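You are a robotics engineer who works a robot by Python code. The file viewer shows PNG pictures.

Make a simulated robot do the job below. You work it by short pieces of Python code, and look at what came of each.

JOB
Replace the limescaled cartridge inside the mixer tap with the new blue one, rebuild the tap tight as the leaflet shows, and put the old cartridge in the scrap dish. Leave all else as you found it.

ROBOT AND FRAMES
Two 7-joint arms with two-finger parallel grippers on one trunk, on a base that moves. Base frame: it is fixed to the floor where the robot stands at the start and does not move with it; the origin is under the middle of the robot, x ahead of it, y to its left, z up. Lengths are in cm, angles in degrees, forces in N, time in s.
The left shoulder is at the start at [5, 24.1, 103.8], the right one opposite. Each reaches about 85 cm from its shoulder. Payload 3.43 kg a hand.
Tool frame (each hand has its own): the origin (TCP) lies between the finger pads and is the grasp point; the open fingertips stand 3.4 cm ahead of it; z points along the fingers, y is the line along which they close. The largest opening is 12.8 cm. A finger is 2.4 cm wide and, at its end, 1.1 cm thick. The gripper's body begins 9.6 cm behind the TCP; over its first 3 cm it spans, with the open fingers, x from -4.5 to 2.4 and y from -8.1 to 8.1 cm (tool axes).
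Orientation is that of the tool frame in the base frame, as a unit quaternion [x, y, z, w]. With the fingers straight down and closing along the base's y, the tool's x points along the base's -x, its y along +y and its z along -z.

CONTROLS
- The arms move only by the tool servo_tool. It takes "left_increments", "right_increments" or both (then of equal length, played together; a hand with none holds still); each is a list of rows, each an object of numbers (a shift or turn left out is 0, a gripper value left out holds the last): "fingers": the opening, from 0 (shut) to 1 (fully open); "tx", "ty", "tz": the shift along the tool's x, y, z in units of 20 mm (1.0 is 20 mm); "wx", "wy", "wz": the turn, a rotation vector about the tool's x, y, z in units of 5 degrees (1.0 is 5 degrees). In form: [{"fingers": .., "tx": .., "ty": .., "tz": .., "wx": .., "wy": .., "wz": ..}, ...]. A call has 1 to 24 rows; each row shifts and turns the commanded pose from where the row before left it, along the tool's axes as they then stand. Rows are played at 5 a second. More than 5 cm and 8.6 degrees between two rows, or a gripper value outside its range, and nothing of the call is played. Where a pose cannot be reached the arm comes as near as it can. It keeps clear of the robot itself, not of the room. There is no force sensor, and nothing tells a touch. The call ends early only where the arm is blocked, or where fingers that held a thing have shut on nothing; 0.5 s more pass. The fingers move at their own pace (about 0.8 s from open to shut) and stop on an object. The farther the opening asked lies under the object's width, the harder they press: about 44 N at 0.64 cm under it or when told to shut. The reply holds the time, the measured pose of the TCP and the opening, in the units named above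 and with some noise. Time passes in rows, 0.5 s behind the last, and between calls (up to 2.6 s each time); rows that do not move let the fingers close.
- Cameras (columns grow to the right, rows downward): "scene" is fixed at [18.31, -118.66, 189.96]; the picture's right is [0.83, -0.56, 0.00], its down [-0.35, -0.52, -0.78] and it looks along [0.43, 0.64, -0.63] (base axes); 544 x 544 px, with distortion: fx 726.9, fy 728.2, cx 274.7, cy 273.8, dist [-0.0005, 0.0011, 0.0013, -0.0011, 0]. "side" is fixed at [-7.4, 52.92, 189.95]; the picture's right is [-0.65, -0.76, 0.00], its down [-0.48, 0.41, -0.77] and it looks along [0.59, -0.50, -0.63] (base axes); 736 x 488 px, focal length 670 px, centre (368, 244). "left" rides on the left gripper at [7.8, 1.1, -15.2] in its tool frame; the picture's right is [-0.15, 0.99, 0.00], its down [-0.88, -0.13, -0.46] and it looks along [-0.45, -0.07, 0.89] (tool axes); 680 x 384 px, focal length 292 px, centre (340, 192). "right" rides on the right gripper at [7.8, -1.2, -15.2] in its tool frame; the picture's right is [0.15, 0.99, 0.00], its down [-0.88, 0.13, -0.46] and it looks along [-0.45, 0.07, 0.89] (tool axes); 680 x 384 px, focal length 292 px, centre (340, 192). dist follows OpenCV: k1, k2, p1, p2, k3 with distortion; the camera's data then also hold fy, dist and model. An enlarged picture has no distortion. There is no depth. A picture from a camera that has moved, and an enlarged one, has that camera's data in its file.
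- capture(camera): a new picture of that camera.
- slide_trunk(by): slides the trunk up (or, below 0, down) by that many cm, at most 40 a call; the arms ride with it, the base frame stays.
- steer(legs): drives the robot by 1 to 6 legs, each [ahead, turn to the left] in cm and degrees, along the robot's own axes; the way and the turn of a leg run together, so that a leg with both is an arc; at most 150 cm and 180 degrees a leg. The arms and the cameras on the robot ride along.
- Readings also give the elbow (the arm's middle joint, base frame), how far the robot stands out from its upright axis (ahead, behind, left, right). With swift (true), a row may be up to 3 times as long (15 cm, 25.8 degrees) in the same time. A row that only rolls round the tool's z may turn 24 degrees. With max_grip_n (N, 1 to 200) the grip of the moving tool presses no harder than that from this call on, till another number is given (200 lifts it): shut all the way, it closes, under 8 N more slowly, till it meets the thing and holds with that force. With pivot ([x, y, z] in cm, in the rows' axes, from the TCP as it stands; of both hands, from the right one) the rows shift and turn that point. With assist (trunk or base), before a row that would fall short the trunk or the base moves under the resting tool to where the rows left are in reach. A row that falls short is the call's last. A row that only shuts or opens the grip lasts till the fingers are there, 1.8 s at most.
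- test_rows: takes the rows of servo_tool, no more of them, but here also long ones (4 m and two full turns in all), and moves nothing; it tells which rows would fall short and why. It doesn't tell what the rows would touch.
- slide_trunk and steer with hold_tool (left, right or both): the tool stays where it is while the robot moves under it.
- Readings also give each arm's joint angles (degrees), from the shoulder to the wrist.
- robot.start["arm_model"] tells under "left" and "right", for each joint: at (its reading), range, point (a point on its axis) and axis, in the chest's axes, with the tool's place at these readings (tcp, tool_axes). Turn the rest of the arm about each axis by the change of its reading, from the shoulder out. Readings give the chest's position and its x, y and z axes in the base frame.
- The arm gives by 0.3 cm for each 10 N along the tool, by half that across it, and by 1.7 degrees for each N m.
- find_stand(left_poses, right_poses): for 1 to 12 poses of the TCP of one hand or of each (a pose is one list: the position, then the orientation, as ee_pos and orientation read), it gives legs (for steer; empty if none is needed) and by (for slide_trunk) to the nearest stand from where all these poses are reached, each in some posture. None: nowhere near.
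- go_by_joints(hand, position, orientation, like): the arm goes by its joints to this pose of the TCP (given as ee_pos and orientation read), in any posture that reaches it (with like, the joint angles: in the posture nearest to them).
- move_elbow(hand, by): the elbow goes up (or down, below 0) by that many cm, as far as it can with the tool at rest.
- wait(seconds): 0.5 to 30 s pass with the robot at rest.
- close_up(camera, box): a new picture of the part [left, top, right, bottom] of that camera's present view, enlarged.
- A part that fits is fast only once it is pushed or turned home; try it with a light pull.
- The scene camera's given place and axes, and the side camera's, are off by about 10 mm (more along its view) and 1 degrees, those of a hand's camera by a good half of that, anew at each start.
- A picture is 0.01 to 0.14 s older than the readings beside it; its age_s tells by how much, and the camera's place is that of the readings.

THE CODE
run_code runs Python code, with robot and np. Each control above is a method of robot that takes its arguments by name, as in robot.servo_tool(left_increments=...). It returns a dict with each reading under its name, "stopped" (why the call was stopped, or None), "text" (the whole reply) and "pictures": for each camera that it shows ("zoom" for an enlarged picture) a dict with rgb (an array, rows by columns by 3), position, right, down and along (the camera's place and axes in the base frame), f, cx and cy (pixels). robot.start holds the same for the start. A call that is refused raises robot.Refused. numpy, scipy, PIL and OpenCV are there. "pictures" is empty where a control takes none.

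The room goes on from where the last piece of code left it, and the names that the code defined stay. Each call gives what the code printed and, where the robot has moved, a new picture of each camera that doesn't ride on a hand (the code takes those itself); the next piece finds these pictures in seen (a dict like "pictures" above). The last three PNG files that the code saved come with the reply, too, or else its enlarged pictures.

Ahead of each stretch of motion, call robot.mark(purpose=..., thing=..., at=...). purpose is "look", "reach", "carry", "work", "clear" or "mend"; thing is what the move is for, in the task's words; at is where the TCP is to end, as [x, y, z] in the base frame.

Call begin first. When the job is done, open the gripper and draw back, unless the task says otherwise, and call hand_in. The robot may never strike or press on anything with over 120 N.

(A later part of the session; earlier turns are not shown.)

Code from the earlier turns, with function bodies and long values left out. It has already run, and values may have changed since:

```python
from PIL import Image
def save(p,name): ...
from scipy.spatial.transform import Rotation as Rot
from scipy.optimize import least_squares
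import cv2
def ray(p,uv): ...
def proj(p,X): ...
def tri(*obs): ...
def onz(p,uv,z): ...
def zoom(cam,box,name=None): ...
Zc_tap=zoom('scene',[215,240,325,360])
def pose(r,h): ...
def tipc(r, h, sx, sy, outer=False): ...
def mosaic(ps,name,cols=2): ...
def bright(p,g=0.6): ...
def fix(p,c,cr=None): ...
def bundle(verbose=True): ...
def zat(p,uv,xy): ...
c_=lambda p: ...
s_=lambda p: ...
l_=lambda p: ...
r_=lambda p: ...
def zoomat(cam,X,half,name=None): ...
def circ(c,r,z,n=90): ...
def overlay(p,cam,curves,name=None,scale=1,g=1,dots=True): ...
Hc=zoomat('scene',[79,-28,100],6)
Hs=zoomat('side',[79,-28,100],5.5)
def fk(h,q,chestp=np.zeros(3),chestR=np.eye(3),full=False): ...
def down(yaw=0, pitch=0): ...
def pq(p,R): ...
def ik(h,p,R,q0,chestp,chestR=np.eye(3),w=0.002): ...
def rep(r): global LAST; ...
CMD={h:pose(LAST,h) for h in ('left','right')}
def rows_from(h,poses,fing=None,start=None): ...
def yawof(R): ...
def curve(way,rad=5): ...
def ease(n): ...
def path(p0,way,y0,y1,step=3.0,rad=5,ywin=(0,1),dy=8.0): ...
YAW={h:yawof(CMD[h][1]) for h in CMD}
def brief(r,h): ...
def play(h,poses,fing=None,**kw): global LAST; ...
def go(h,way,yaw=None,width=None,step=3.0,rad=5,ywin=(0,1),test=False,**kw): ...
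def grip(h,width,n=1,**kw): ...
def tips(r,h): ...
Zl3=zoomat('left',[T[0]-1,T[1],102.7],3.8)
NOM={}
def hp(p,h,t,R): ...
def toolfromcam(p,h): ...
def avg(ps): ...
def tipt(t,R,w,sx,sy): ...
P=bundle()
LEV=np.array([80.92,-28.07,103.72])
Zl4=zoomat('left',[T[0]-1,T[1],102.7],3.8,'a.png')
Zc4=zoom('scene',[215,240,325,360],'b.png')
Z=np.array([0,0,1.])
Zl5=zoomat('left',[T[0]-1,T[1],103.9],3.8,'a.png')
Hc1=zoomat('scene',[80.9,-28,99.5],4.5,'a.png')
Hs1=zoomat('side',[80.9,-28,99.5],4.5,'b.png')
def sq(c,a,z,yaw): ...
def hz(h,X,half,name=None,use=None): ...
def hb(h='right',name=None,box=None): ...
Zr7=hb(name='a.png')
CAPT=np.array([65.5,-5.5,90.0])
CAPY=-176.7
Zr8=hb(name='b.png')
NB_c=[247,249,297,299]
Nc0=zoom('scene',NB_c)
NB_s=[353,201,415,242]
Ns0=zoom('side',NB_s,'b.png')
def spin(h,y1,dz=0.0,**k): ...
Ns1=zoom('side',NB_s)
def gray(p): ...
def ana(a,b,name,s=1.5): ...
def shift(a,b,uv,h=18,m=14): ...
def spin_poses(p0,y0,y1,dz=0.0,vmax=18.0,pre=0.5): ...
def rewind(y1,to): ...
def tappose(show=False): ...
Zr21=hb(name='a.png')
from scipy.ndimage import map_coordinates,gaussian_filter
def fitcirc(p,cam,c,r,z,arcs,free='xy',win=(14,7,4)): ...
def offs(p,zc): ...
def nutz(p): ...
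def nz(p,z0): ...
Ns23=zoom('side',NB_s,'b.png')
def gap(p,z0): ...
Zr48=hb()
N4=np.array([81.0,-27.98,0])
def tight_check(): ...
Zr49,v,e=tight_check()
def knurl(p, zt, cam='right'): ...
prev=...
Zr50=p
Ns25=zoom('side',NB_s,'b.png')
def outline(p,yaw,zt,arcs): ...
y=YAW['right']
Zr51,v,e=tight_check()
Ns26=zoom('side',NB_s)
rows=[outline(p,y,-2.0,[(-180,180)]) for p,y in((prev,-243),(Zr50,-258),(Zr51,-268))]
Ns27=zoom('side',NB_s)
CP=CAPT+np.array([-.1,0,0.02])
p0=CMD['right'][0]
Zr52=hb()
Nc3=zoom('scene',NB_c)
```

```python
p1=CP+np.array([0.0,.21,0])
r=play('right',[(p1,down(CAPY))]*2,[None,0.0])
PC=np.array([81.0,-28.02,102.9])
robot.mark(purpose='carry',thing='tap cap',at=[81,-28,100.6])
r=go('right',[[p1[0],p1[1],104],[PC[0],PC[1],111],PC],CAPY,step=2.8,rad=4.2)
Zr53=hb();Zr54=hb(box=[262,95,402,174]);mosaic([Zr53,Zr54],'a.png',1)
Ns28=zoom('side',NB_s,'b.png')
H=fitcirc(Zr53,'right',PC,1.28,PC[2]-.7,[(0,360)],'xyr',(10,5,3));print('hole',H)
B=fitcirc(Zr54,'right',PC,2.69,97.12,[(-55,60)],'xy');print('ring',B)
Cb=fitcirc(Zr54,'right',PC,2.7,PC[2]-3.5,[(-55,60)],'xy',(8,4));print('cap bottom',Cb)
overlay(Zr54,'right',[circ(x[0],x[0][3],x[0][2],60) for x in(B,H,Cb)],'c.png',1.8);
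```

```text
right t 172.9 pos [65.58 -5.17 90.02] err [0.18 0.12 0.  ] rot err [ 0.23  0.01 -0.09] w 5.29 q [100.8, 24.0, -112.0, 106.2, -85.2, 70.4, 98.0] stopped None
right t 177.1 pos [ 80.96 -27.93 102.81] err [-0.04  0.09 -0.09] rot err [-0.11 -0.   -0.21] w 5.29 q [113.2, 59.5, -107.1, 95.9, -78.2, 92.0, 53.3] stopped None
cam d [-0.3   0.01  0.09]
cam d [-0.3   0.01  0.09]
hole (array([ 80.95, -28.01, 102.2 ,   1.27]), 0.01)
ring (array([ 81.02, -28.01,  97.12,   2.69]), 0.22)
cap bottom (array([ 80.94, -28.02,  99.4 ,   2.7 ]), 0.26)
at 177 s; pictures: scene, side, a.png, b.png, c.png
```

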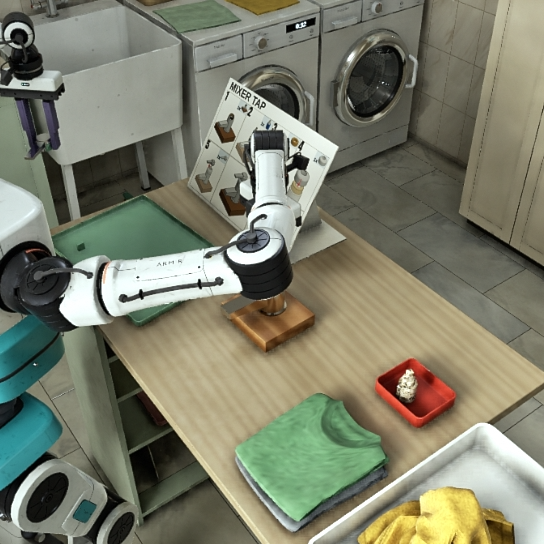

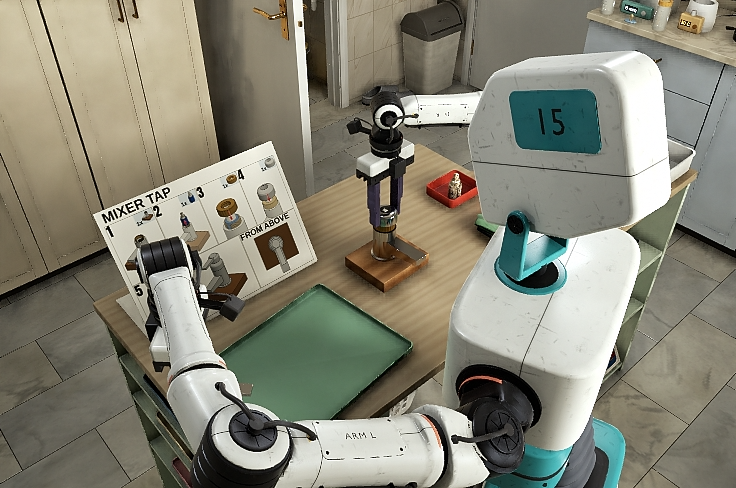

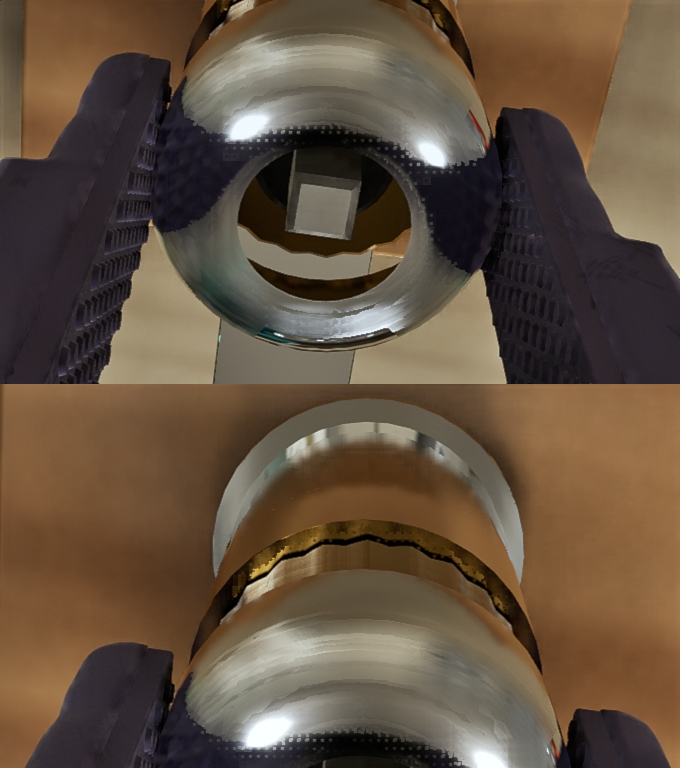

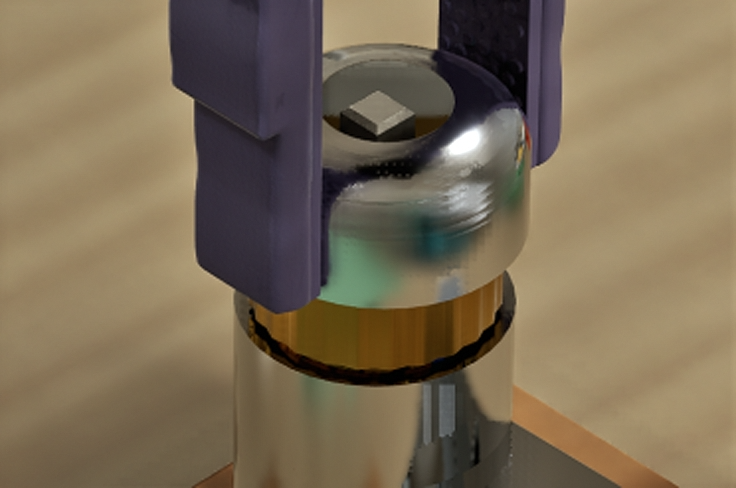

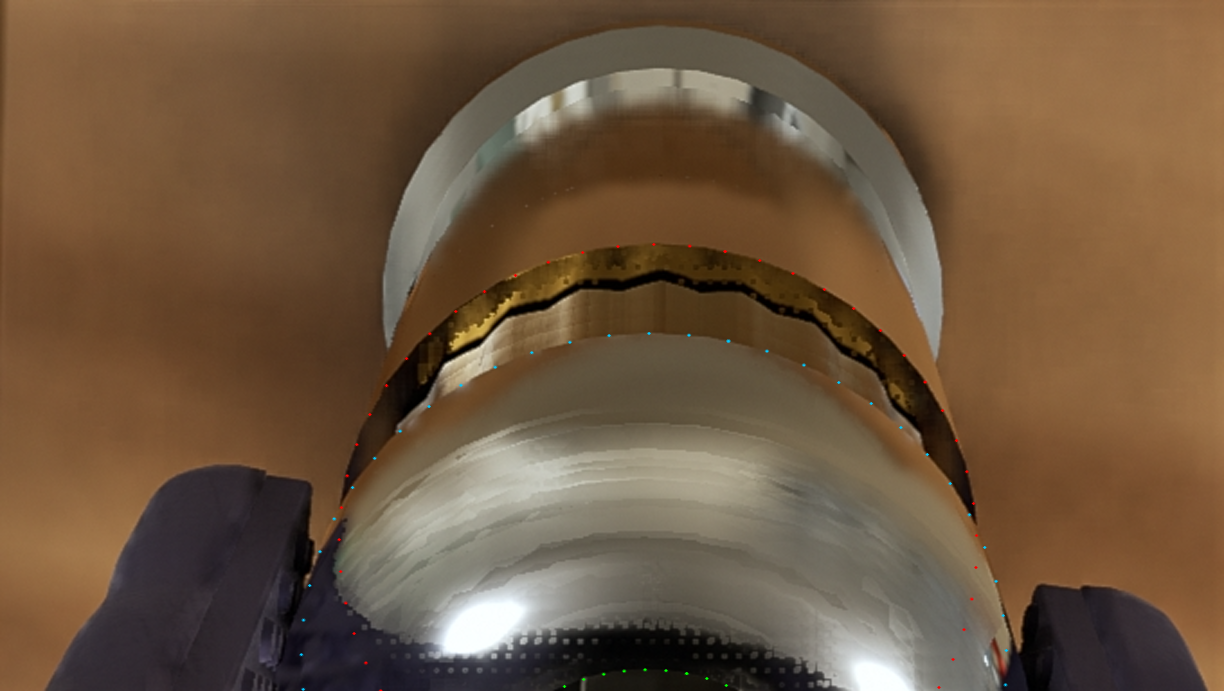

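```python
bs=fitcirc(Ns28,'side',[81.07,-27.99],2.7,97.12,[(70,210)],'xy',(5,3));print(bs)
for z in(98.9,99.1,99.3,99.5):
    cs=fitcirc(Ns28,'side',[80.9,-28.0],2.73,z,[(120,215)],'xy',(14,6,3))
    print(z,cs,cs[0][:2]-bs[0][:2])
for z in(101.9,102.1,102.3):
    cs=fitcirc(Ns28,'side',[80.9,-28.0],1.28,z,[(90,360)],'xyr',(14,6,3))
    print('hole',z,cs,cs[0][:2]-bs[0][:2])
c=[onz(r_(Zr53),uv,101.62) for uv in((292,173),(361,182),(350,239),(284,231))];print('stem',np.mean(c,0))
print(fitcirc(Zr54,'right',PC,2.69,97.12,[(-65,70)],'xyr'),fitcirc(Zr54,'right',PC,2.7,PC[2]-3.5,[(-60,65)],'xyr',(8,4)))
```

```text
(array([ 81.07, -27.99,  97.12,   2.7 ]), 0.13)
98.9 (array([ 81.06, -28.19,  98.9 ,   2.73]), 0.24) [-0.01 -0.21]
99.1 (array([ 80.87, -28.02,  99.1 ,   2.73]), 0.24) [-0.2  -0.03]
99.3 (array([ 80.69, -27.84,  99.3 ,   2.73]), 0.24) [-0.39  0.15]
99.5 (array([ 80.5 , -27.66,  99.5 ,   2.73]), 0.24) [-0.57  0.32]
hole 101.9 (array([ 80.93, -28.02, 101.9 ,   1.31]), 0.27) [-0.14 -0.03]
hole 102.1 (array([ 81.04, -27.83, 102.1 ,   1.56]), 1.47) [-0.04  0.15]
hole 102.3 (array([ 80.92, -28.04, 102.3 ,   1.3 ]), 1.78) [-0.16 -0.05]
stem [ 80.97 -27.96 101.62]
(array([ 81.01, -28.01,  97.12,   2.7 ]), 0.24) (array([ 80.94, -28.02,  99.4 ,   2.7 ]), 0.27)
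at 177 s; pictures: none, as the robot has not moved
```

```python
C2=np.array([81.15,-28.0,0])
robot.mark(purpose='work',thing='tap cap',at=[81.15,-28.0,100.8])
r=play('right',[(C2+Z*z,down(CAPY)) for z in(102.88,102.75,102.5,102.2)])
Zr55=hb();e=(r['right_ee_pos'][2]+Zr55['raw'][0][2])/2-102.2;print(e)
Ns29=zoom('side',NB_s);print(shift(Ns28,Ns29,(490,275),m=40))
if e<0.17:
    r=play('right',[(C2+Z*z,down(CAPY)) for z in(101.8,101.3,100.95,100.7,100.4)])
Zr56=hb(name='a.png');Ns30=zoom('side',NB_s,'b.png');
Hs2=zoomat('side',[80.9,-28,99.5],4.5);ana(Hs1,Hs2,'c.png')
```

```text
right t 178.2 pos [ 81.09 -27.77 102.24] err [-0.06  0.23  0.04] rot err [-0.11 -0.   -0.21] w 5.29 q [112.3, 59.3, -107.3, 95.6, -78.6, 91.2, 53.2] stopped None
cam d [-0.14  0.14 -0.09]
-0.024610008759182733
[-16.15  26.45   0.95]
right t 179.4 pos [ 81.04 -27.92 100.83] err [-0.11  0.08  0.43] rot err [ 0.23 -0.11 -0.09] w 5.29 q [110.7, 59.8, -107.6, 96.2, -79.7, 89.3, 53.2] stopped None
cam d [-0.11  0.08  0.51]
at 179 s; pictures: scene, side, a.png, b.png, c.png
```

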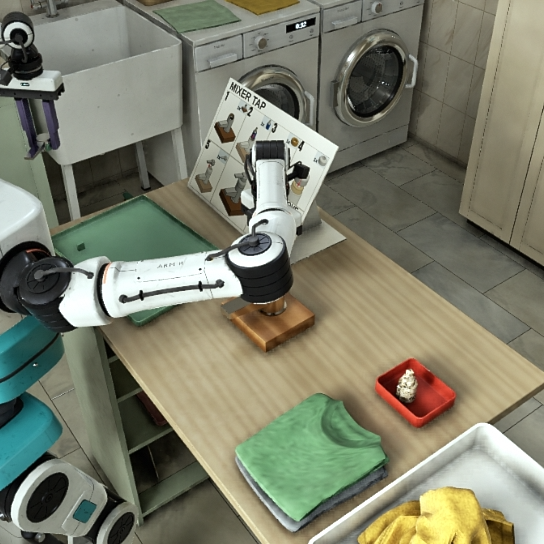

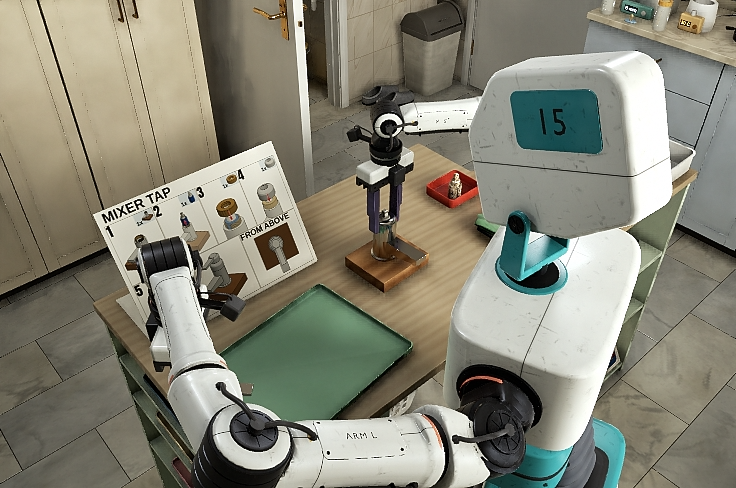

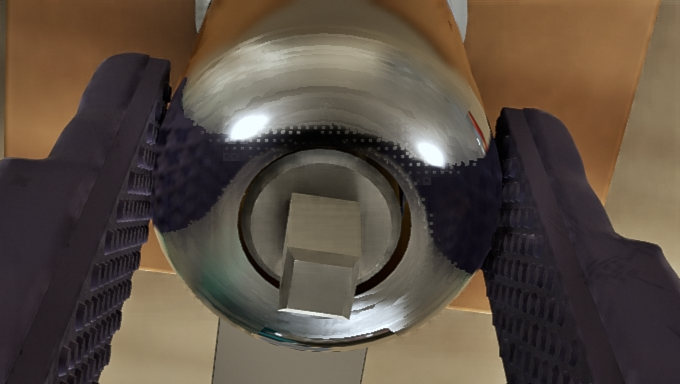

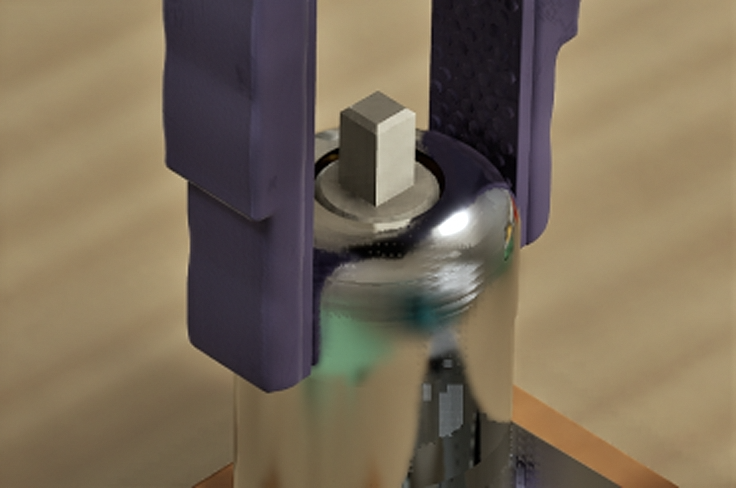

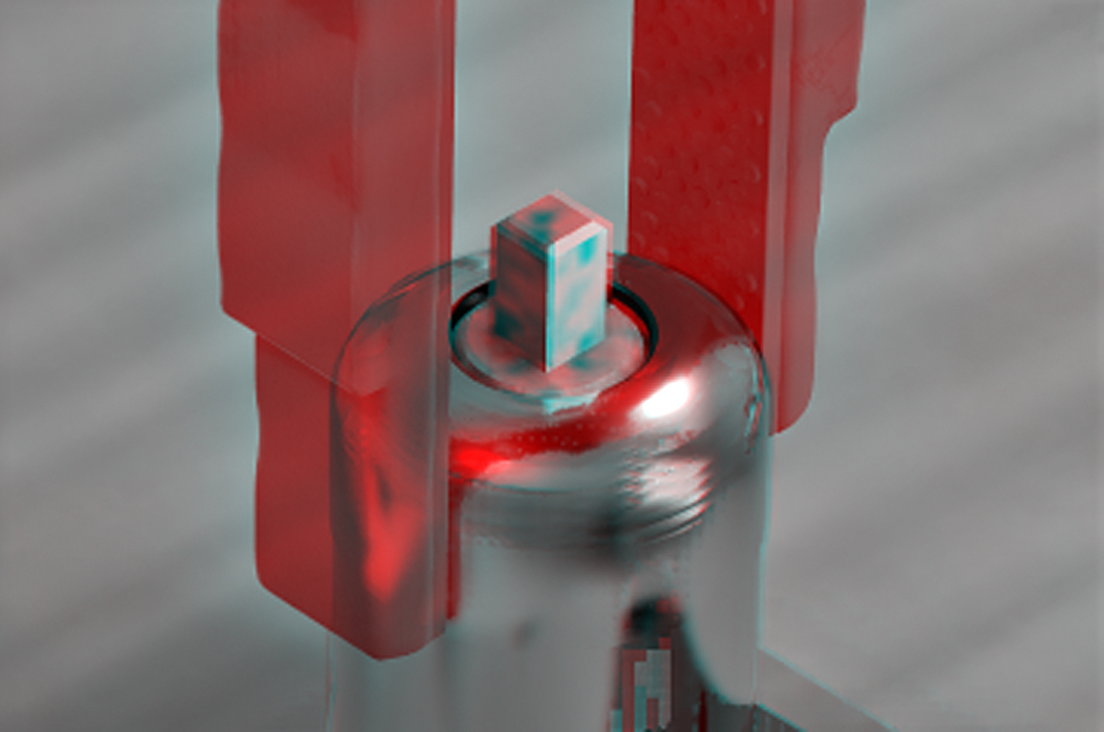

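```python
r=play('right',[(C2+Z*z,down(CAPY)) for z in(100.15,100.0,100.0,100.45,100.8,100.98)])
Zr57=hb(name='a.png');Ns31=zoom('side',NB_s,'b.png');ana(Ns30,Ns31,'c.png')
print('cap',shift(Ns30,Ns31,(455,222)),'finger',shift(Ns30,Ns31,(192,340)),shift(Ns30,Ns31,(545,228)))
```

```text
right t 180.8 pos [ 81.04 -27.93 100.83] err [-0.11  0.07 -0.15] rot err [ 0.35 -0.1  -0.09] w 5.29 q [110.8, 60.0, -107.4, 96.5, -79.7, 89.5, 53.3] stopped None
cam d [-0.1   0.07 -0.07]
cap [-0.45  0.35  1.  ] finger [0.35 0.35 1.  ] [ 0.35 -0.35  1.  ]
at 181 s; pictures: scene, side, a.png, b.png, c.png
```

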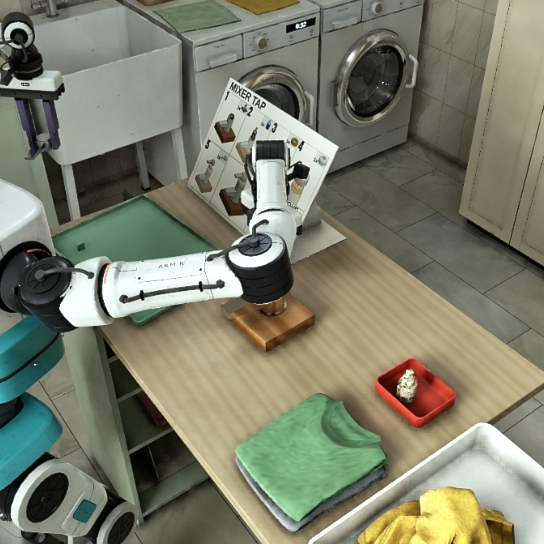

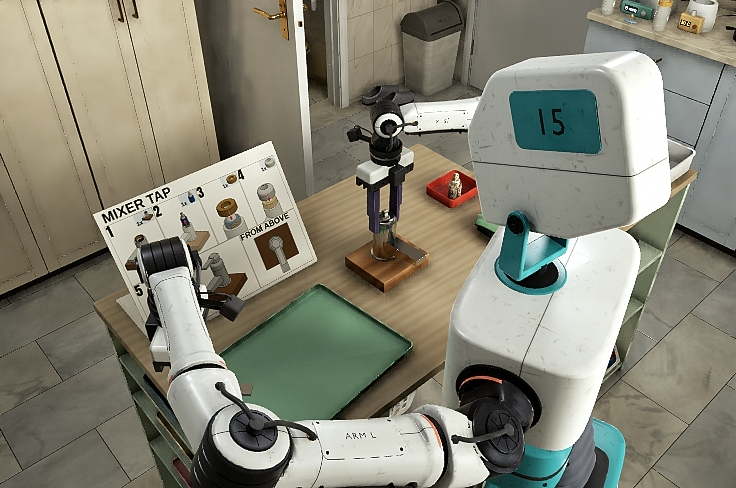

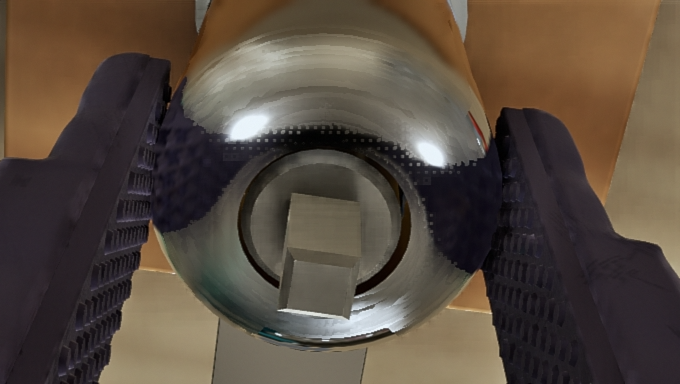

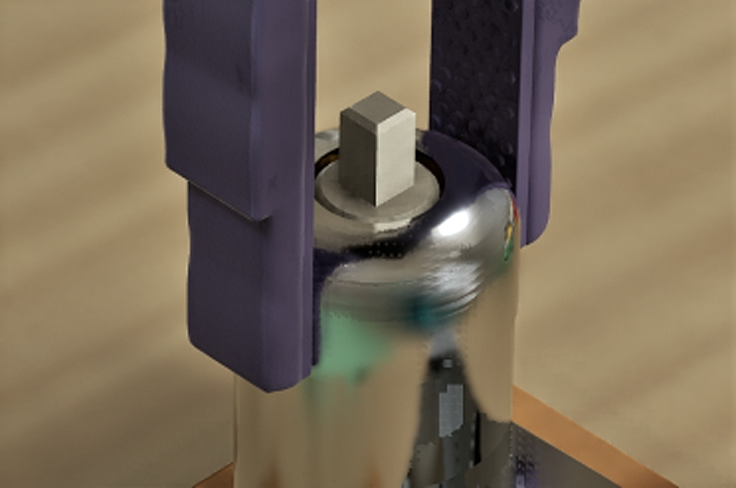

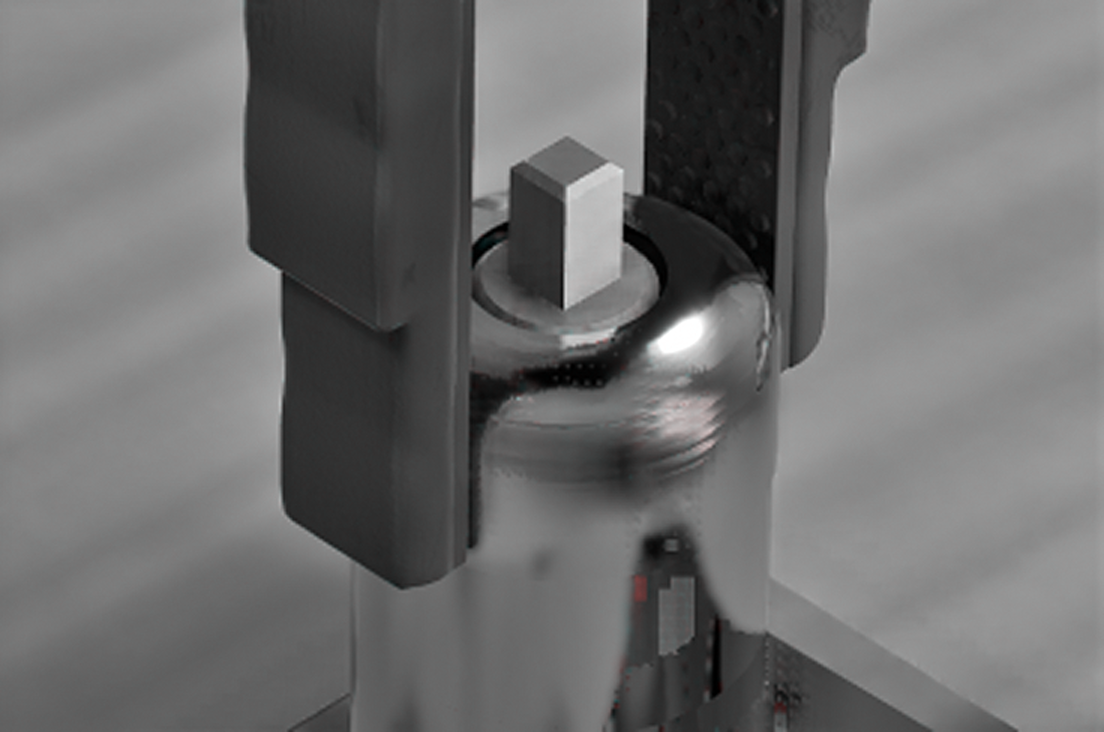

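```python
robot.mark(purpose='clear',thing='tap cap',at=[72,-41,113])
play('right',[(C2+Z*100.87,down(CAPY))]*2,[None,7.4/12.8])
r=go('right',[C2+Z*110,[72,-41,113]],-150,step=3.0,rad=3.5,ywin=(.3,1))
robot.mark(purpose='carry',thing='tap lever',at=[80.95,-28,103.7])
r=robot.steer(legs=[[0,-44]]);rep(r);R8=r
L3=robot.capture(camera='left')['pictures']['left']
Hc2=zoomat('scene',[80.9,-28,99.5],4.5);ana(Hc1,Hc2,'b.png')
print(Zl5['f'],Zl5['cx'],Zl5['cy'],Zl4['f'],Zl4['cx'],Zl4['cy'],Zl3['f'],Zl3['cx'],Zl3['cy'])
def boxof(p,f0=291.5,c=(340,192),W=680,H=384):
    s=p['f']/f0;l=c[0]-p['cx']/s;t=c[1]-p['cy']/s;return [l,t,l+W/s,t+H/s]
print(boxof(Zl5),boxof(Zl4))
LB=np.round(boxof(Zl5))
Zl6=zoom('left',LB);ana(Zl5,Zl6,'a.png');print(Zl6['f'],Zl6['cx'],Zl6['cy'])
print(toolfromcam(L3,'left')[0],yawof(toolfromcam(L3,'left')[1]),yawof(pose(r,'left')[1]))
```

```text
right t 181.7 pos [ 81.12 -27.84 100.9 ] err [-0.03  0.16  0.03] rot err [ 0.35 -0.1   0.02] w 7.4 q [110.7, 60.0, -107.3, 96.6, -79.7, 89.5, 53.5] stopped None
right t 184.5 pos [ 71.88 -40.87 113.07] err [-0.12  0.13  0.07] rot err [ 0.08  0.14 -0.2 ] w 7.4 q [144.0, 81.6, -114.4, 108.4, -72.7, 115.1, 21.0] stopped None
clock: 187.0
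left_ee_pos: [79.65, -5.46, 110.18]
left_orientation: [-0.024, 1.0, 0.001, 0.0]
left_width: 4.28
left_joint angles: [125.9, 47.1, -114.0, 90.9, -66.5, 93.4, -115.7]
left_elbow: [63.85, 20.04, 131.07]
right_ee_pos: [39.72, -66.08, 112.99]
right_orientation: [0.992, -0.125, -0.002, -0.001]
right_width: 7.4
right_joint angles: [143.8, 81.7, -114.2, 108.5, -72.8, 115.2, 21.1]
right_elbow: [12.6, -67.39, 123.43]
trunk travel left (down, up): [-35.9, 4.2]
robot x, y, heading: [24.86, -12.99, -22.0]
stands out: [52.9, 28.0, 52.8, 60.6]
chest position: [24.75, -13.31, 118.7]
chest axes: [[0.9254, -0.3791, 0.0], [0.3791, 0.9254, -0.0004], [0.0002, 0.0004, 1.0]]
921.9 351.1 250.5 925.1 349.5 241.2 1071.4 345.5 313.3
[228.98400043388654, 112.79319882850635, 443.99647467187333, 234.2120078099577] [229.87217598097504, 115.99762187871582, 444.140903686088, 236.99643281807374]
921.9 351.1 250.5
[ 79.7   -5.4  110.24] 2.764123435825608 2.7496668141096285
at 187 s; pictures: scene, side, b.png, a.png
```

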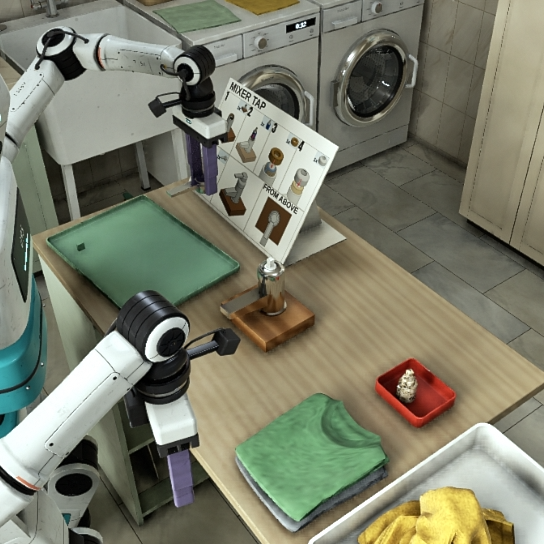

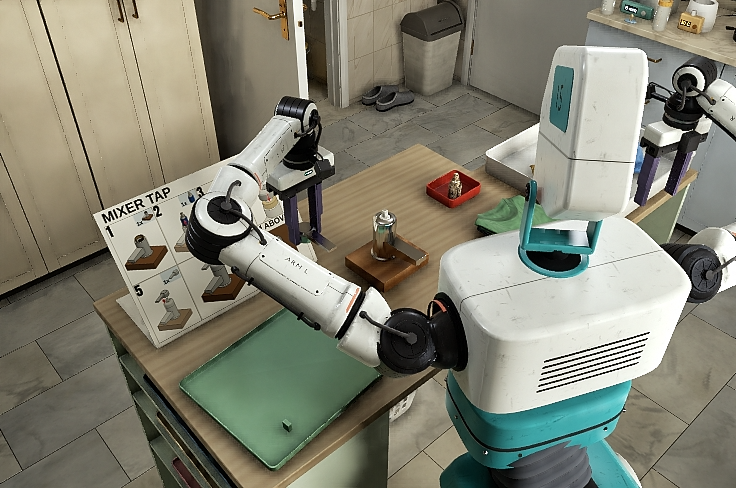

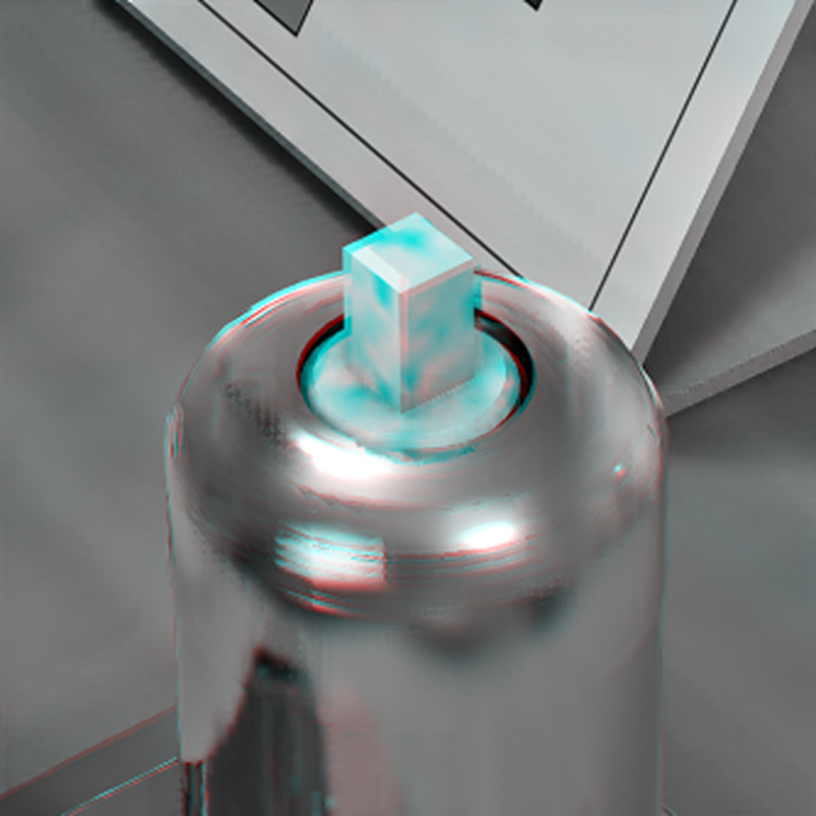

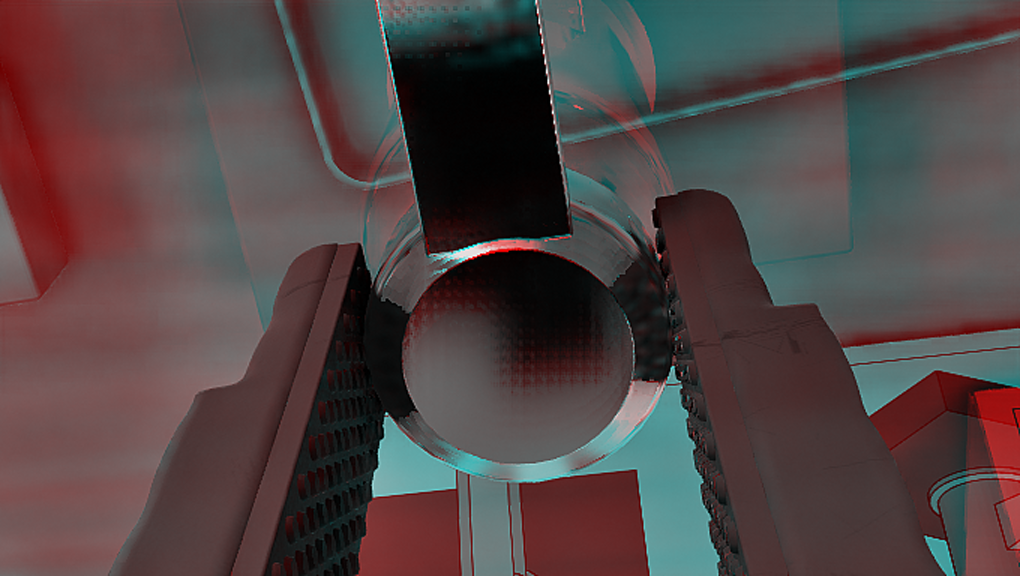

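```python
def fitsq(p,cam,c,z,yaw,sides=(0,1,2,3)):
    q=fix(p,cam);im=gaussian_filter(np.asarray(p['rgb']).astype(float),(.8,.8,0));v=np.array([c[0],c[1],yaw,1.0])
    t=np.linspace(-.38,.38,14)
    def pt(v,dt=0):
        o=[]
        for s in sides: o.append(np.array([v[0],v[1],z])+Rot.from_euler('z',v[2]+90*s,degrees=True).apply(np.stack([np.full(len(t),v[3]/2),t+dt,0*t],1)))
        return proj(q,np.concatenate(o))
    for w in(4,2.5):
        uv=pt(v);tt=pt(v,1e-3)-uv;n=np.stack([tt[:,1],-tt[:,0]],1);n/=np.linalg.norm(n,axis=1)[:,None]
        s=np.arange(-w,w+.01,.2);G=uv[:,None]+n[:,None]*s[None,:,None]-.5
        I=np.stack([map_coordinates(im[...,k],[G[...,1],G[...,0]],order=3) for k in range(3)],-1)
        e=uv+n*s[np.linalg.norm(np.gradient(I,axis=1),axis=-1).argmax(1)][:,None]
        v=least_squares(lambda x:((pt(x)-e)*n).sum(1),v,loss='cauchy').x
    return v
print('new stem',fitsq(Zr53,'right',[80.97,-27.96],101.62,3.5))
c=np.mean([onz(r_(Zr56),uv,101.2) for uv in((284,247),(359,256),(349,318),(278,310))],0);print(fitsq(Zr56,'right',c,101.2,3.5))
c=np.mean([onz(r_(Zr7),uv,101.62) for uv in((295,200),(365,209),(355,270),(287,262))],0);print('old stem',fitsq(Zr7,'right',c,101.62,3.5))
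CMD['left']=(np.array([79.7,-5.5,110.1]),down(2.82));YAW['left']=2.82
PL=np.array([80.92,-27.93,105.6])
r=go('left',[[PL[0],PL[1],110],PL],3.6,step=2.6,rad=3.2)
Zl7=hb('left',box=list(LB));mosaic([Zl5,Zl7],'a.png',1)
Hc3=zoomat('scene',[79,-28,100],6,'b.png');Hs3=zoomat('side',[79,-28,100],5.5,'c.png')
```

```text
new stem [ 80.98 -27.96   3.27   1.03]
[ 81.01 -27.95   3.15   0.96]
old stem [ 80.93 -28.17   3.31   1.01]
left t 189.7 pos [ 80.79 -27.91 105.62] err [-0.13  0.02  0.02] rot err [ 0.01 -0.23 -0.39] w 4.28 q [110.4, 8.8, -109.4, 55.7, -64.6, 88.7, -111.2] stopped None
cam d [-0.13  0.13 -0.04]
at 190 s; pictures: scene, side, a.png, b.png, c.png
```

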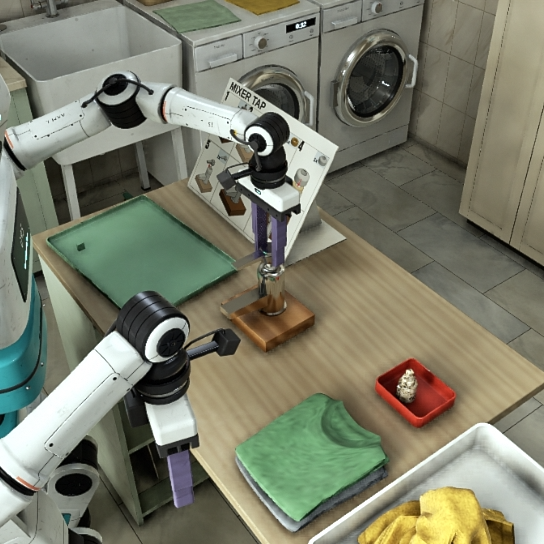

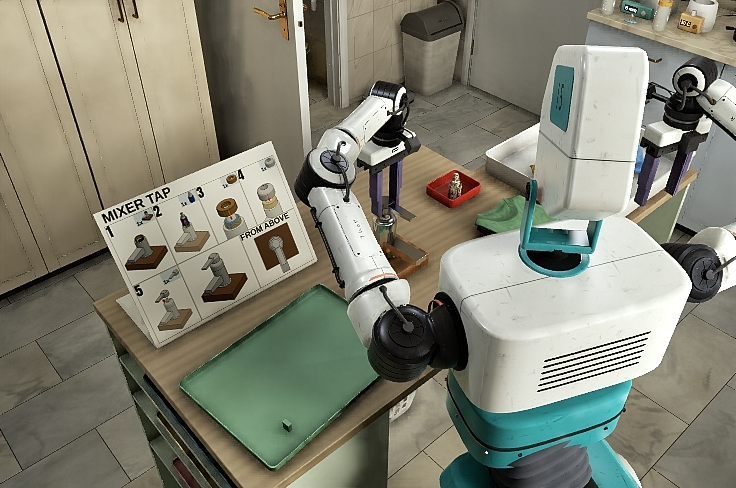

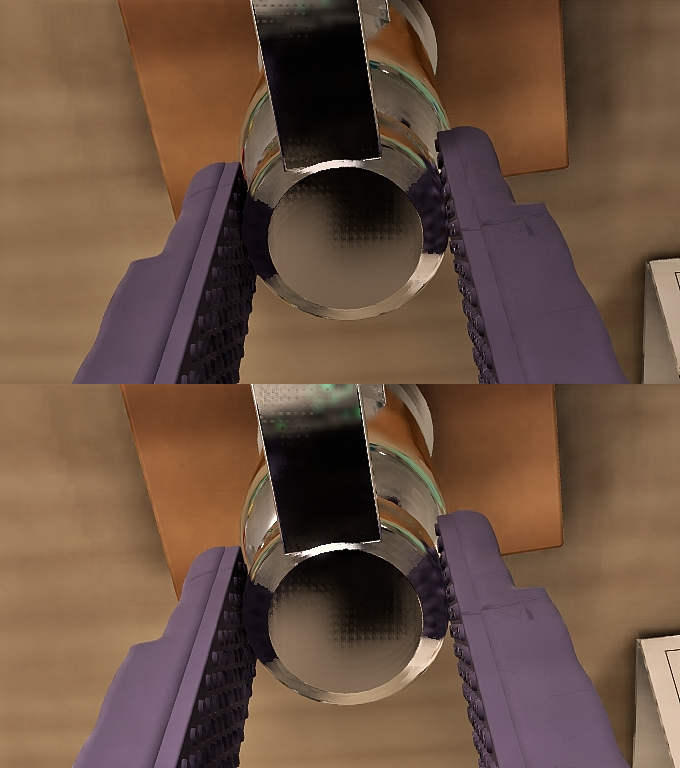

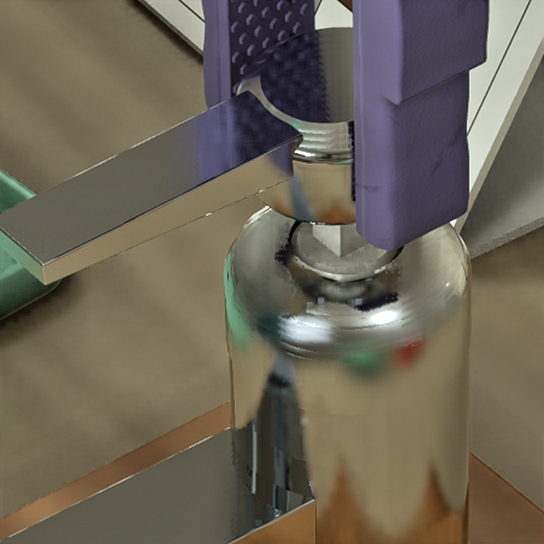

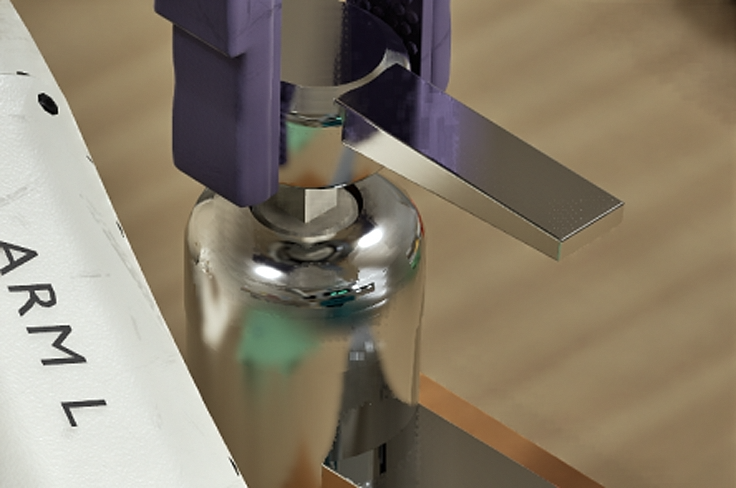

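```python
bc=np.round(boxof(Hc,726.9,(274.7,273.8),544,544));bs_=np.round(boxof(Hs,670.4,(368,244),736,488))
print([ (Hc[k],Hc3[k],Hs[k],Hs3[k]) for k in('f','cx','cy')])
def warp_to(p,ref):
    s=ref['f']/p['f'];M=np.array([[s,0,ref['cx']-s*p['cx']+.5*(s-1)],[0,s,ref['cy']-s*p['cy']+.5*(s-1)]])
    q=dict(ref);q['rgb']=cv2.warpAffine(np.asarray(p['rgb']),M,ref['rgb'].shape[1::-1],flags=cv2.INTER_CUBIC,borderMode=cv2.BORDER_REPLICATE);return q
def track(a,b,cam,X,dX,h=14,m=12):
    f=lambda p:cv2.GaussianBlur(gray(p).astype(np.float32),(0,0),1.0)
    b=warp_to(b,a);A,B=f(a),f(b);q=fix(a,cam);u0=np.round(proj(q,X)).astype(int);u1=np.round(proj(q,X+dX)).astype(int)
    res=cv2.matchTemplate(B[u1[1]-h-m:u1[1]+h+m,u1[0]-h-m:u1[0]+h+m],A[u0[1]-h:u0[1]+h,u0[0]-h:u0[0]+h],cv2.TM_CCOEFF_NORMED)
    j,i=np.unravel_index(res[1:-1,1:-1].argmax(),(2*m-1,2*m-1));j+=1;i+=1
    sub=lambda l,c,r:0.5*(l-r)/(l-2*c+r)
    return u1-u0+np.array([i-m+sub(*res[j,i-1:i+2]),j-m+sub(*res[j-1:j+2,i])]),res.max()
def levermove(dz):
    c1=zoom('scene',[215,240,325,360]);s1=zoomat('side',[79,-28,100],5.5);c2=zoomat('scene',[79,-28,100],6)
    root_m=np.array([79.35,-29.2,101.7]);root_p=np.array([79.2,-27.0,101.7]);ob=[]
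    for a,b,cam,X in((Zc_tap,c1,'scene',P['lt-']),(Zc_tap,c1,'scene',P['lt+']),(Hc,c2,'scene',P['lt-']-Z*.25),(Hs,s1,'side',P['lt+']-Z*.25),(Hs,s1,'side',P['lt-']-Z*.2)):
        d,sc=track(a,b,cam,X,Z*dz);print(cam,d,round(sc,2));
        if sc>.8: ob.append((fix(a,cam),X,d))
    s=least_squares(lambda v:np.concatenate([proj(q,X+v)-proj(q,X)-d for q,X,d in ob]),Z*dz,loss='soft_l1');print('tip moved',s.x,s.fun);return s.x
levermove(1.9)
o=[tri((c_(Hc1),a),(s_(Hs1),b))[0] for a,b in(((234,169),(370,172)),((272,197),(409,149)))]
print('old',fitsq(Hc1,'scene',[81.01,-28.04],101.63,3.3),fitsq(Hs1,'side',[81.01,-28.04],101.63,3.3))
print('new',fitsq(Hc2,'scene',[81.0,-27.92],101.63,3.3),fitsq(Hs2,'side',[81.0,-27.92],101.63,3.3))
for n,pc,ps_,dz in(('start',Hc,Hs,0),('now',Hc3,Hs3,1.9)):
    print(n,'hub bottom',fitcirc(pc,'scene',[81,-28],2.15,100.45+dz,[(200,238)],'xy',(8,4)),fitcirc(ps_,'side',[81,-28],2.15,100.45+dz,[(125,180)],'xy',(8,4)))
ana(warp_to(Hc,Hc3),Hc3,'a.png');ana(warp_to(Hs,Hs3),Hs3,'b.png')
```

```text
[(6379.0, 6480.5, 6578.7, 6667.6), (365.7, 380.9, 147.2, 139.2), (314.1, 310.1, 484.4, 477.7)]
scene [-131.46  -41.74] 0.65
scene [ 11.91 -32.25] 0.06
scene [-15.77 -75.86] 0.51
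side [  2.61 -75.58] 0.8
side [ -2.95 -56.69] 0.81
tip moved [ 11.1  -11.12 -10.  ] [ 0.83  5.96 -0.84 -7.81]
old [ 80.98 -28.08   2.7    0.99] [ 81.   -28.02   2.76   1.  ]
new [ 80.97 -27.95   2.54   1.01] [ 80.98 -27.89   2.47   1.01]
start hub bottom (array([ 80.85, -28.25, 100.45,   2.15]), 0.12) (array([ 80.8 , -27.84, 100.45,   2.15]), 0.26)
now hub bottom (array([ 80.77, -28.28, 102.35,   2.15]), 0.46) (array([ 80.81, -27.66, 102.35,   2.15]), 1.55)
at 190 s; pictures: a.png, b.png
```

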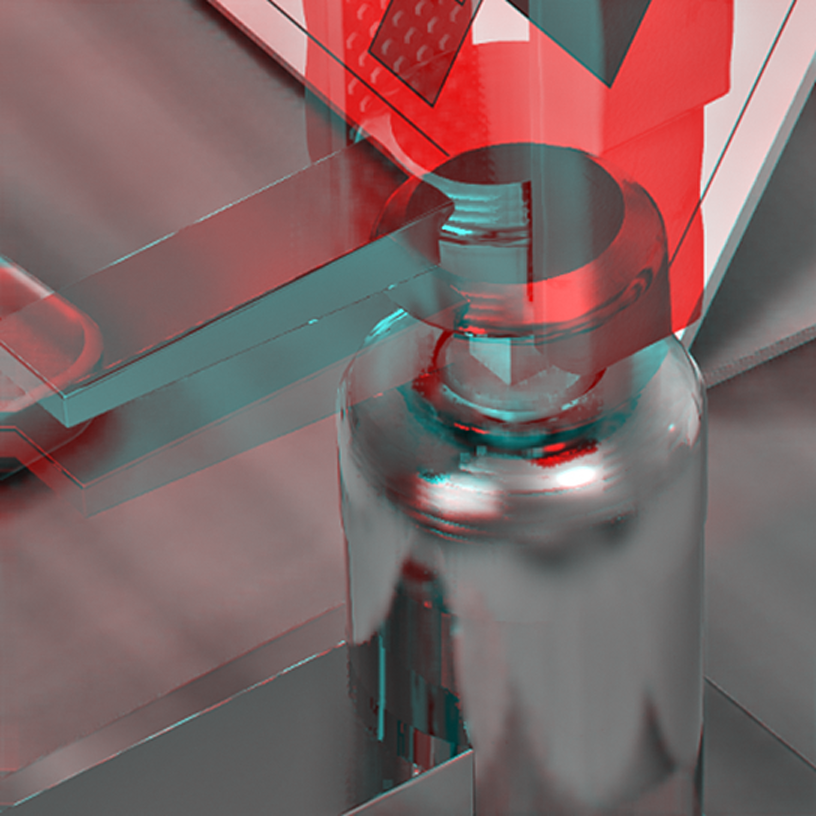

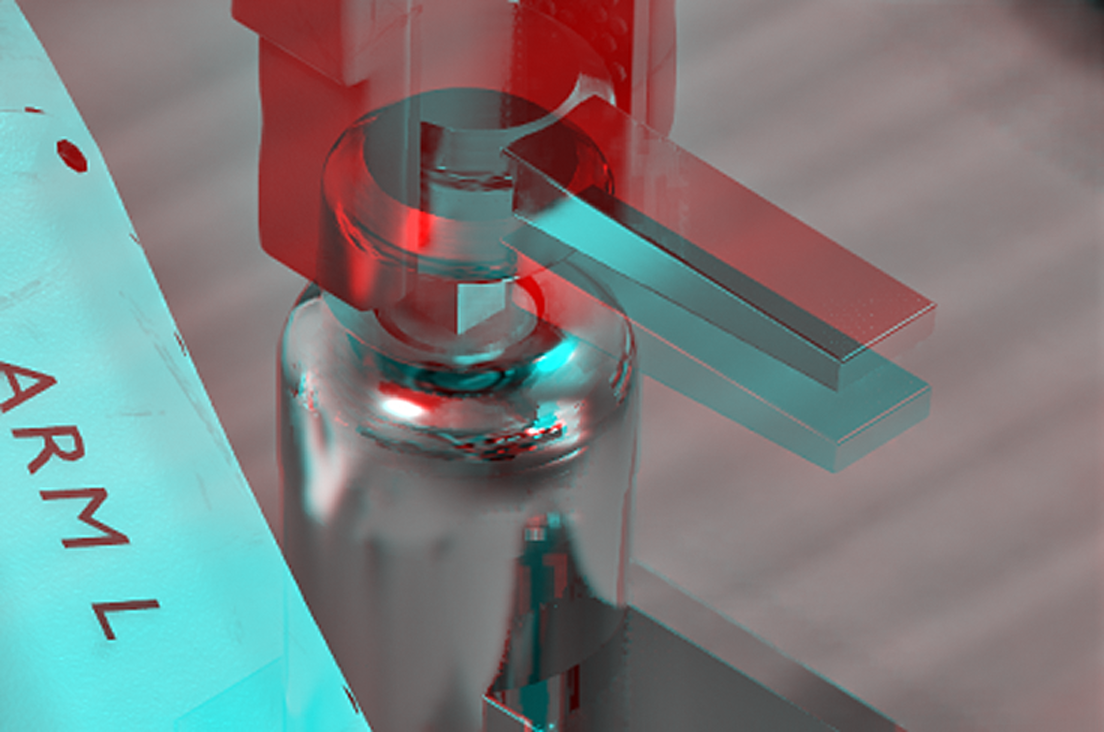

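```python
ob=[('scene',Hc3,P['lt-'],(83,486),(66,399)),('scene',Hc3,np.array([79.6,-29.15,102.5]),(468,300),(453,209)),('side',Hs3,P['lt+'],(839,444),(842,361)),('side',Hs3,P['lt-'],(930,387),(936,305)),('side',Hs3,np.array([79.5,-27.1,102.5]),(503,240),(503,150))]
s=least_squares(lambda v:np.concatenate([proj(fix(p,c),X+v)-proj(fix(p,c),X)-(np.array(b)-a)/1.5 for c,p,X,a,b in ob]),Z*1.9);print('lever moved',s.x,s.fun)
# fingers: from the grasp picture (lever still on the old stem) to now
c1=zoom('scene',[215,240,325,360])
fx=LEV+down(3.3).apply([1.2,-3.3,0.1]);fx2=LEV+down(3.3).apply([-1.2,-3.3,0.1]);fx3=LEV+down(3.3).apply([1.2,-3.2,3.3])
for X in(fx,fx2,fx3):
    d,sc=track(Zc4,c1,'scene',X,Z*1.9,h=9,m=8);print(d,sc,'expected for fit',proj(c_(c1),X+s.x)-proj(c_(c1),X))
# hand camera: cap outline and board corner, then and now
for n,p,z in(('grasp',Zl4,103.77),('+1.2',Zl5,104.94),('now',Zl7,105.6)):
    q=hp(dict(p),'left',np.array([0,0,z]),down(3.21))
    print(n,fitcirc(q,'left',[0,0],2.72,98.2,[(110,135),(250,262)],'xy',(6,3)))
print(shift(Zl5,Zl7,(562,160),h=14),shift(Zl5,Zl7,(650,268),h=10,m=14))
for n,p,z,uv,uv2 in(('+1.2',Zl5,104.94,np.array((569,167)),np.array((646,261))),('now',Zl7,105.6,np.array((569,167))+shift(Zl5,Zl7,(562,160),h=14)[:2],np.array((646,261))+shift(Zl5,Zl7,(650,268),h=10,m=14)[:2])):
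    q=l_(hp(dict(p),'left',np.array([0,0,z]),down(3.21)));print(n,onz(q,uv,89.05),onz(q,uv2,86.3))
```

```text
lever moved [-0.13  0.12  1.65] [ 0.29 -2.77  1.22  0.42  1.05 -0.68 -0.44 -1.31  1.11  4.37]
[ -4.07 -38.95] 0.99070257 expected for fit [ -4.26 -31.11]
[ -3.31 -38.45] 0.7306841 expected for fit [ -3.89 -31.02]
[  8.27 -34.49] 0.31249106 expected for fit [ -4.2  -30.21]
grasp (array([ 0.25,  0.08, 98.2 ,  2.72]), 1.05)
+1.2 (array([ 0.18,  0.02, 98.2 ,  2.72]), 0.82)
now (array([ 0.04,  0.14, 98.2 ,  2.72]), 1.44)
[-5.45 -5.25  0.99] [-9.45 -5.45  0.99]
+1.2 [ 5.12  7.7  89.05] [10.89 11.56 86.3 ]
now [ 5.17  7.64 89.05] [10.96 11.35 86.3 ]
at 190 s; pictures: 359_zoom.png
```

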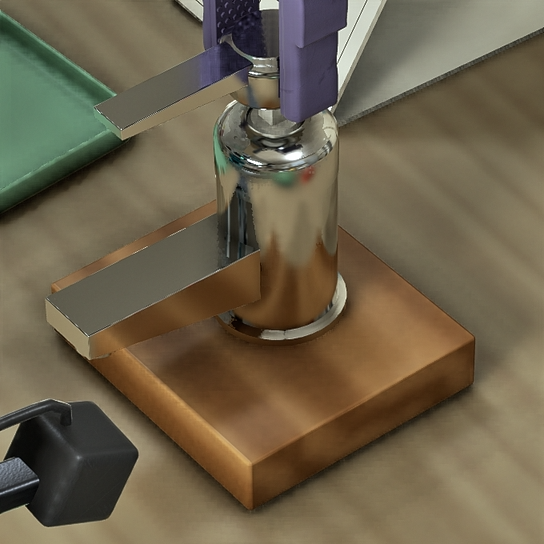

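```python
def crop(p,cam,X,h=16,s=8):
    u=proj(fix(p,cam),X);k=s*6500/p['f'];M=np.array([[k,0,h*s-k*(u[0]-.5)],[0,k,h*s-k*(u[1]-.5)]])
    im=cv2.warpAffine(bright(p,.8),M,(2*h*s,2*h*s),flags=cv2.INTER_CUBIC);cv2.drawMarker(im,(h*s,h*s),(255,0,0),cv2.MARKER_CROSS,14,1);return im
D=np.array([-.11,.14,1.85])
F=[('scene',P['lt-']),('scene',np.array([79.55,-29.15,102.55])),('side',P['lt+']),('side',P['lt-']),('side',np.array([79.45,-27.0,102.55]))]
mosaic([crop({'scene':Hc,'side':Hs}[c],c,X) for c,X in F]+[crop({'scene':Hc3,'side':Hs3}[c],c,X+D) for c,X in F],'a.png',5)
```

```text
at 190 s; pictures: a.png
```

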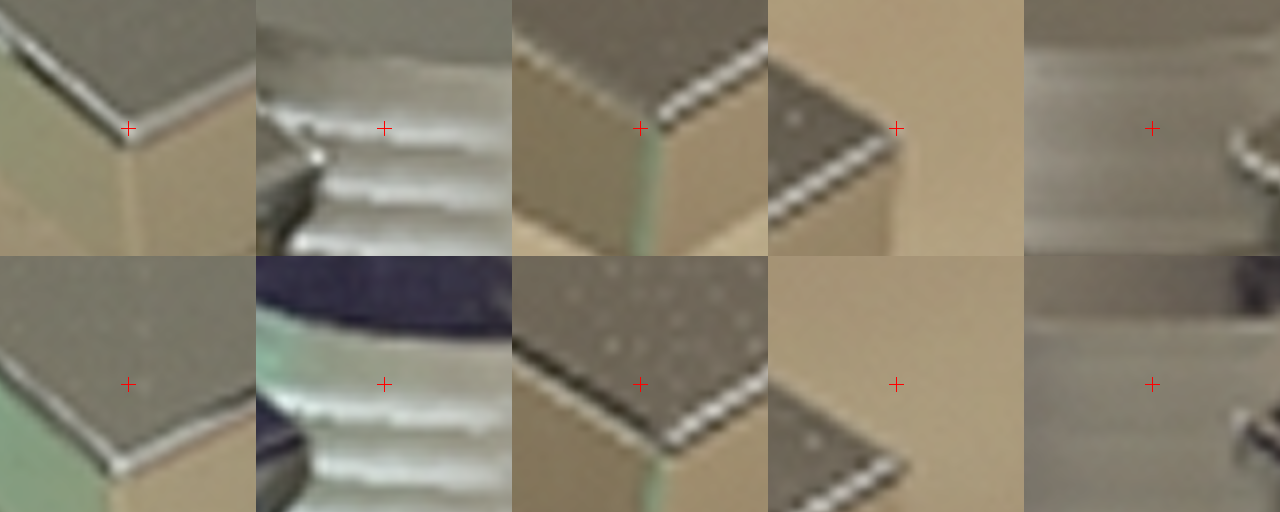

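```python
robot.mark(purpose='work',thing='tap lever',at=[81.07,-27.95,103.7])
L2_=np.array([PL[0]+.155,PL[1]-.02,0]);RL=down(3.6,-1.4)
r=play('left',[((PL+L2_+Z*105.4)/2,down(3.6,-.7)),(L2_+Z*105.35,RL),(L2_+Z*105.22,RL)])
def levcheck(D,name='a.png'):
    a=zoomat('scene',[78,-28,101],6);b=zoomat('side',[79,-28,100],5.5)
    mosaic([crop({'scene':Hc,'side':Hs}[c],c,X) for c,X in F]+[crop({'scene':a,'side':b}[c],c,X+D) for c,X in F],name,5);return a,b
a,b=levcheck(np.array([-.015,.13,1.45]));mosaic([a,b],'b.png')
```

```text
left t 190.5 pos [ 80.97 -27.97 105.27] err [-0.11 -0.02  0.05] rot err [0.16 0.1  0.18] w 4.28 q [109.2, 7.8, -109.1, 52.6, -63.8, 89.9, -112.6] stopped None
at 191 s; pictures: scene, side, a.png, b.png
```

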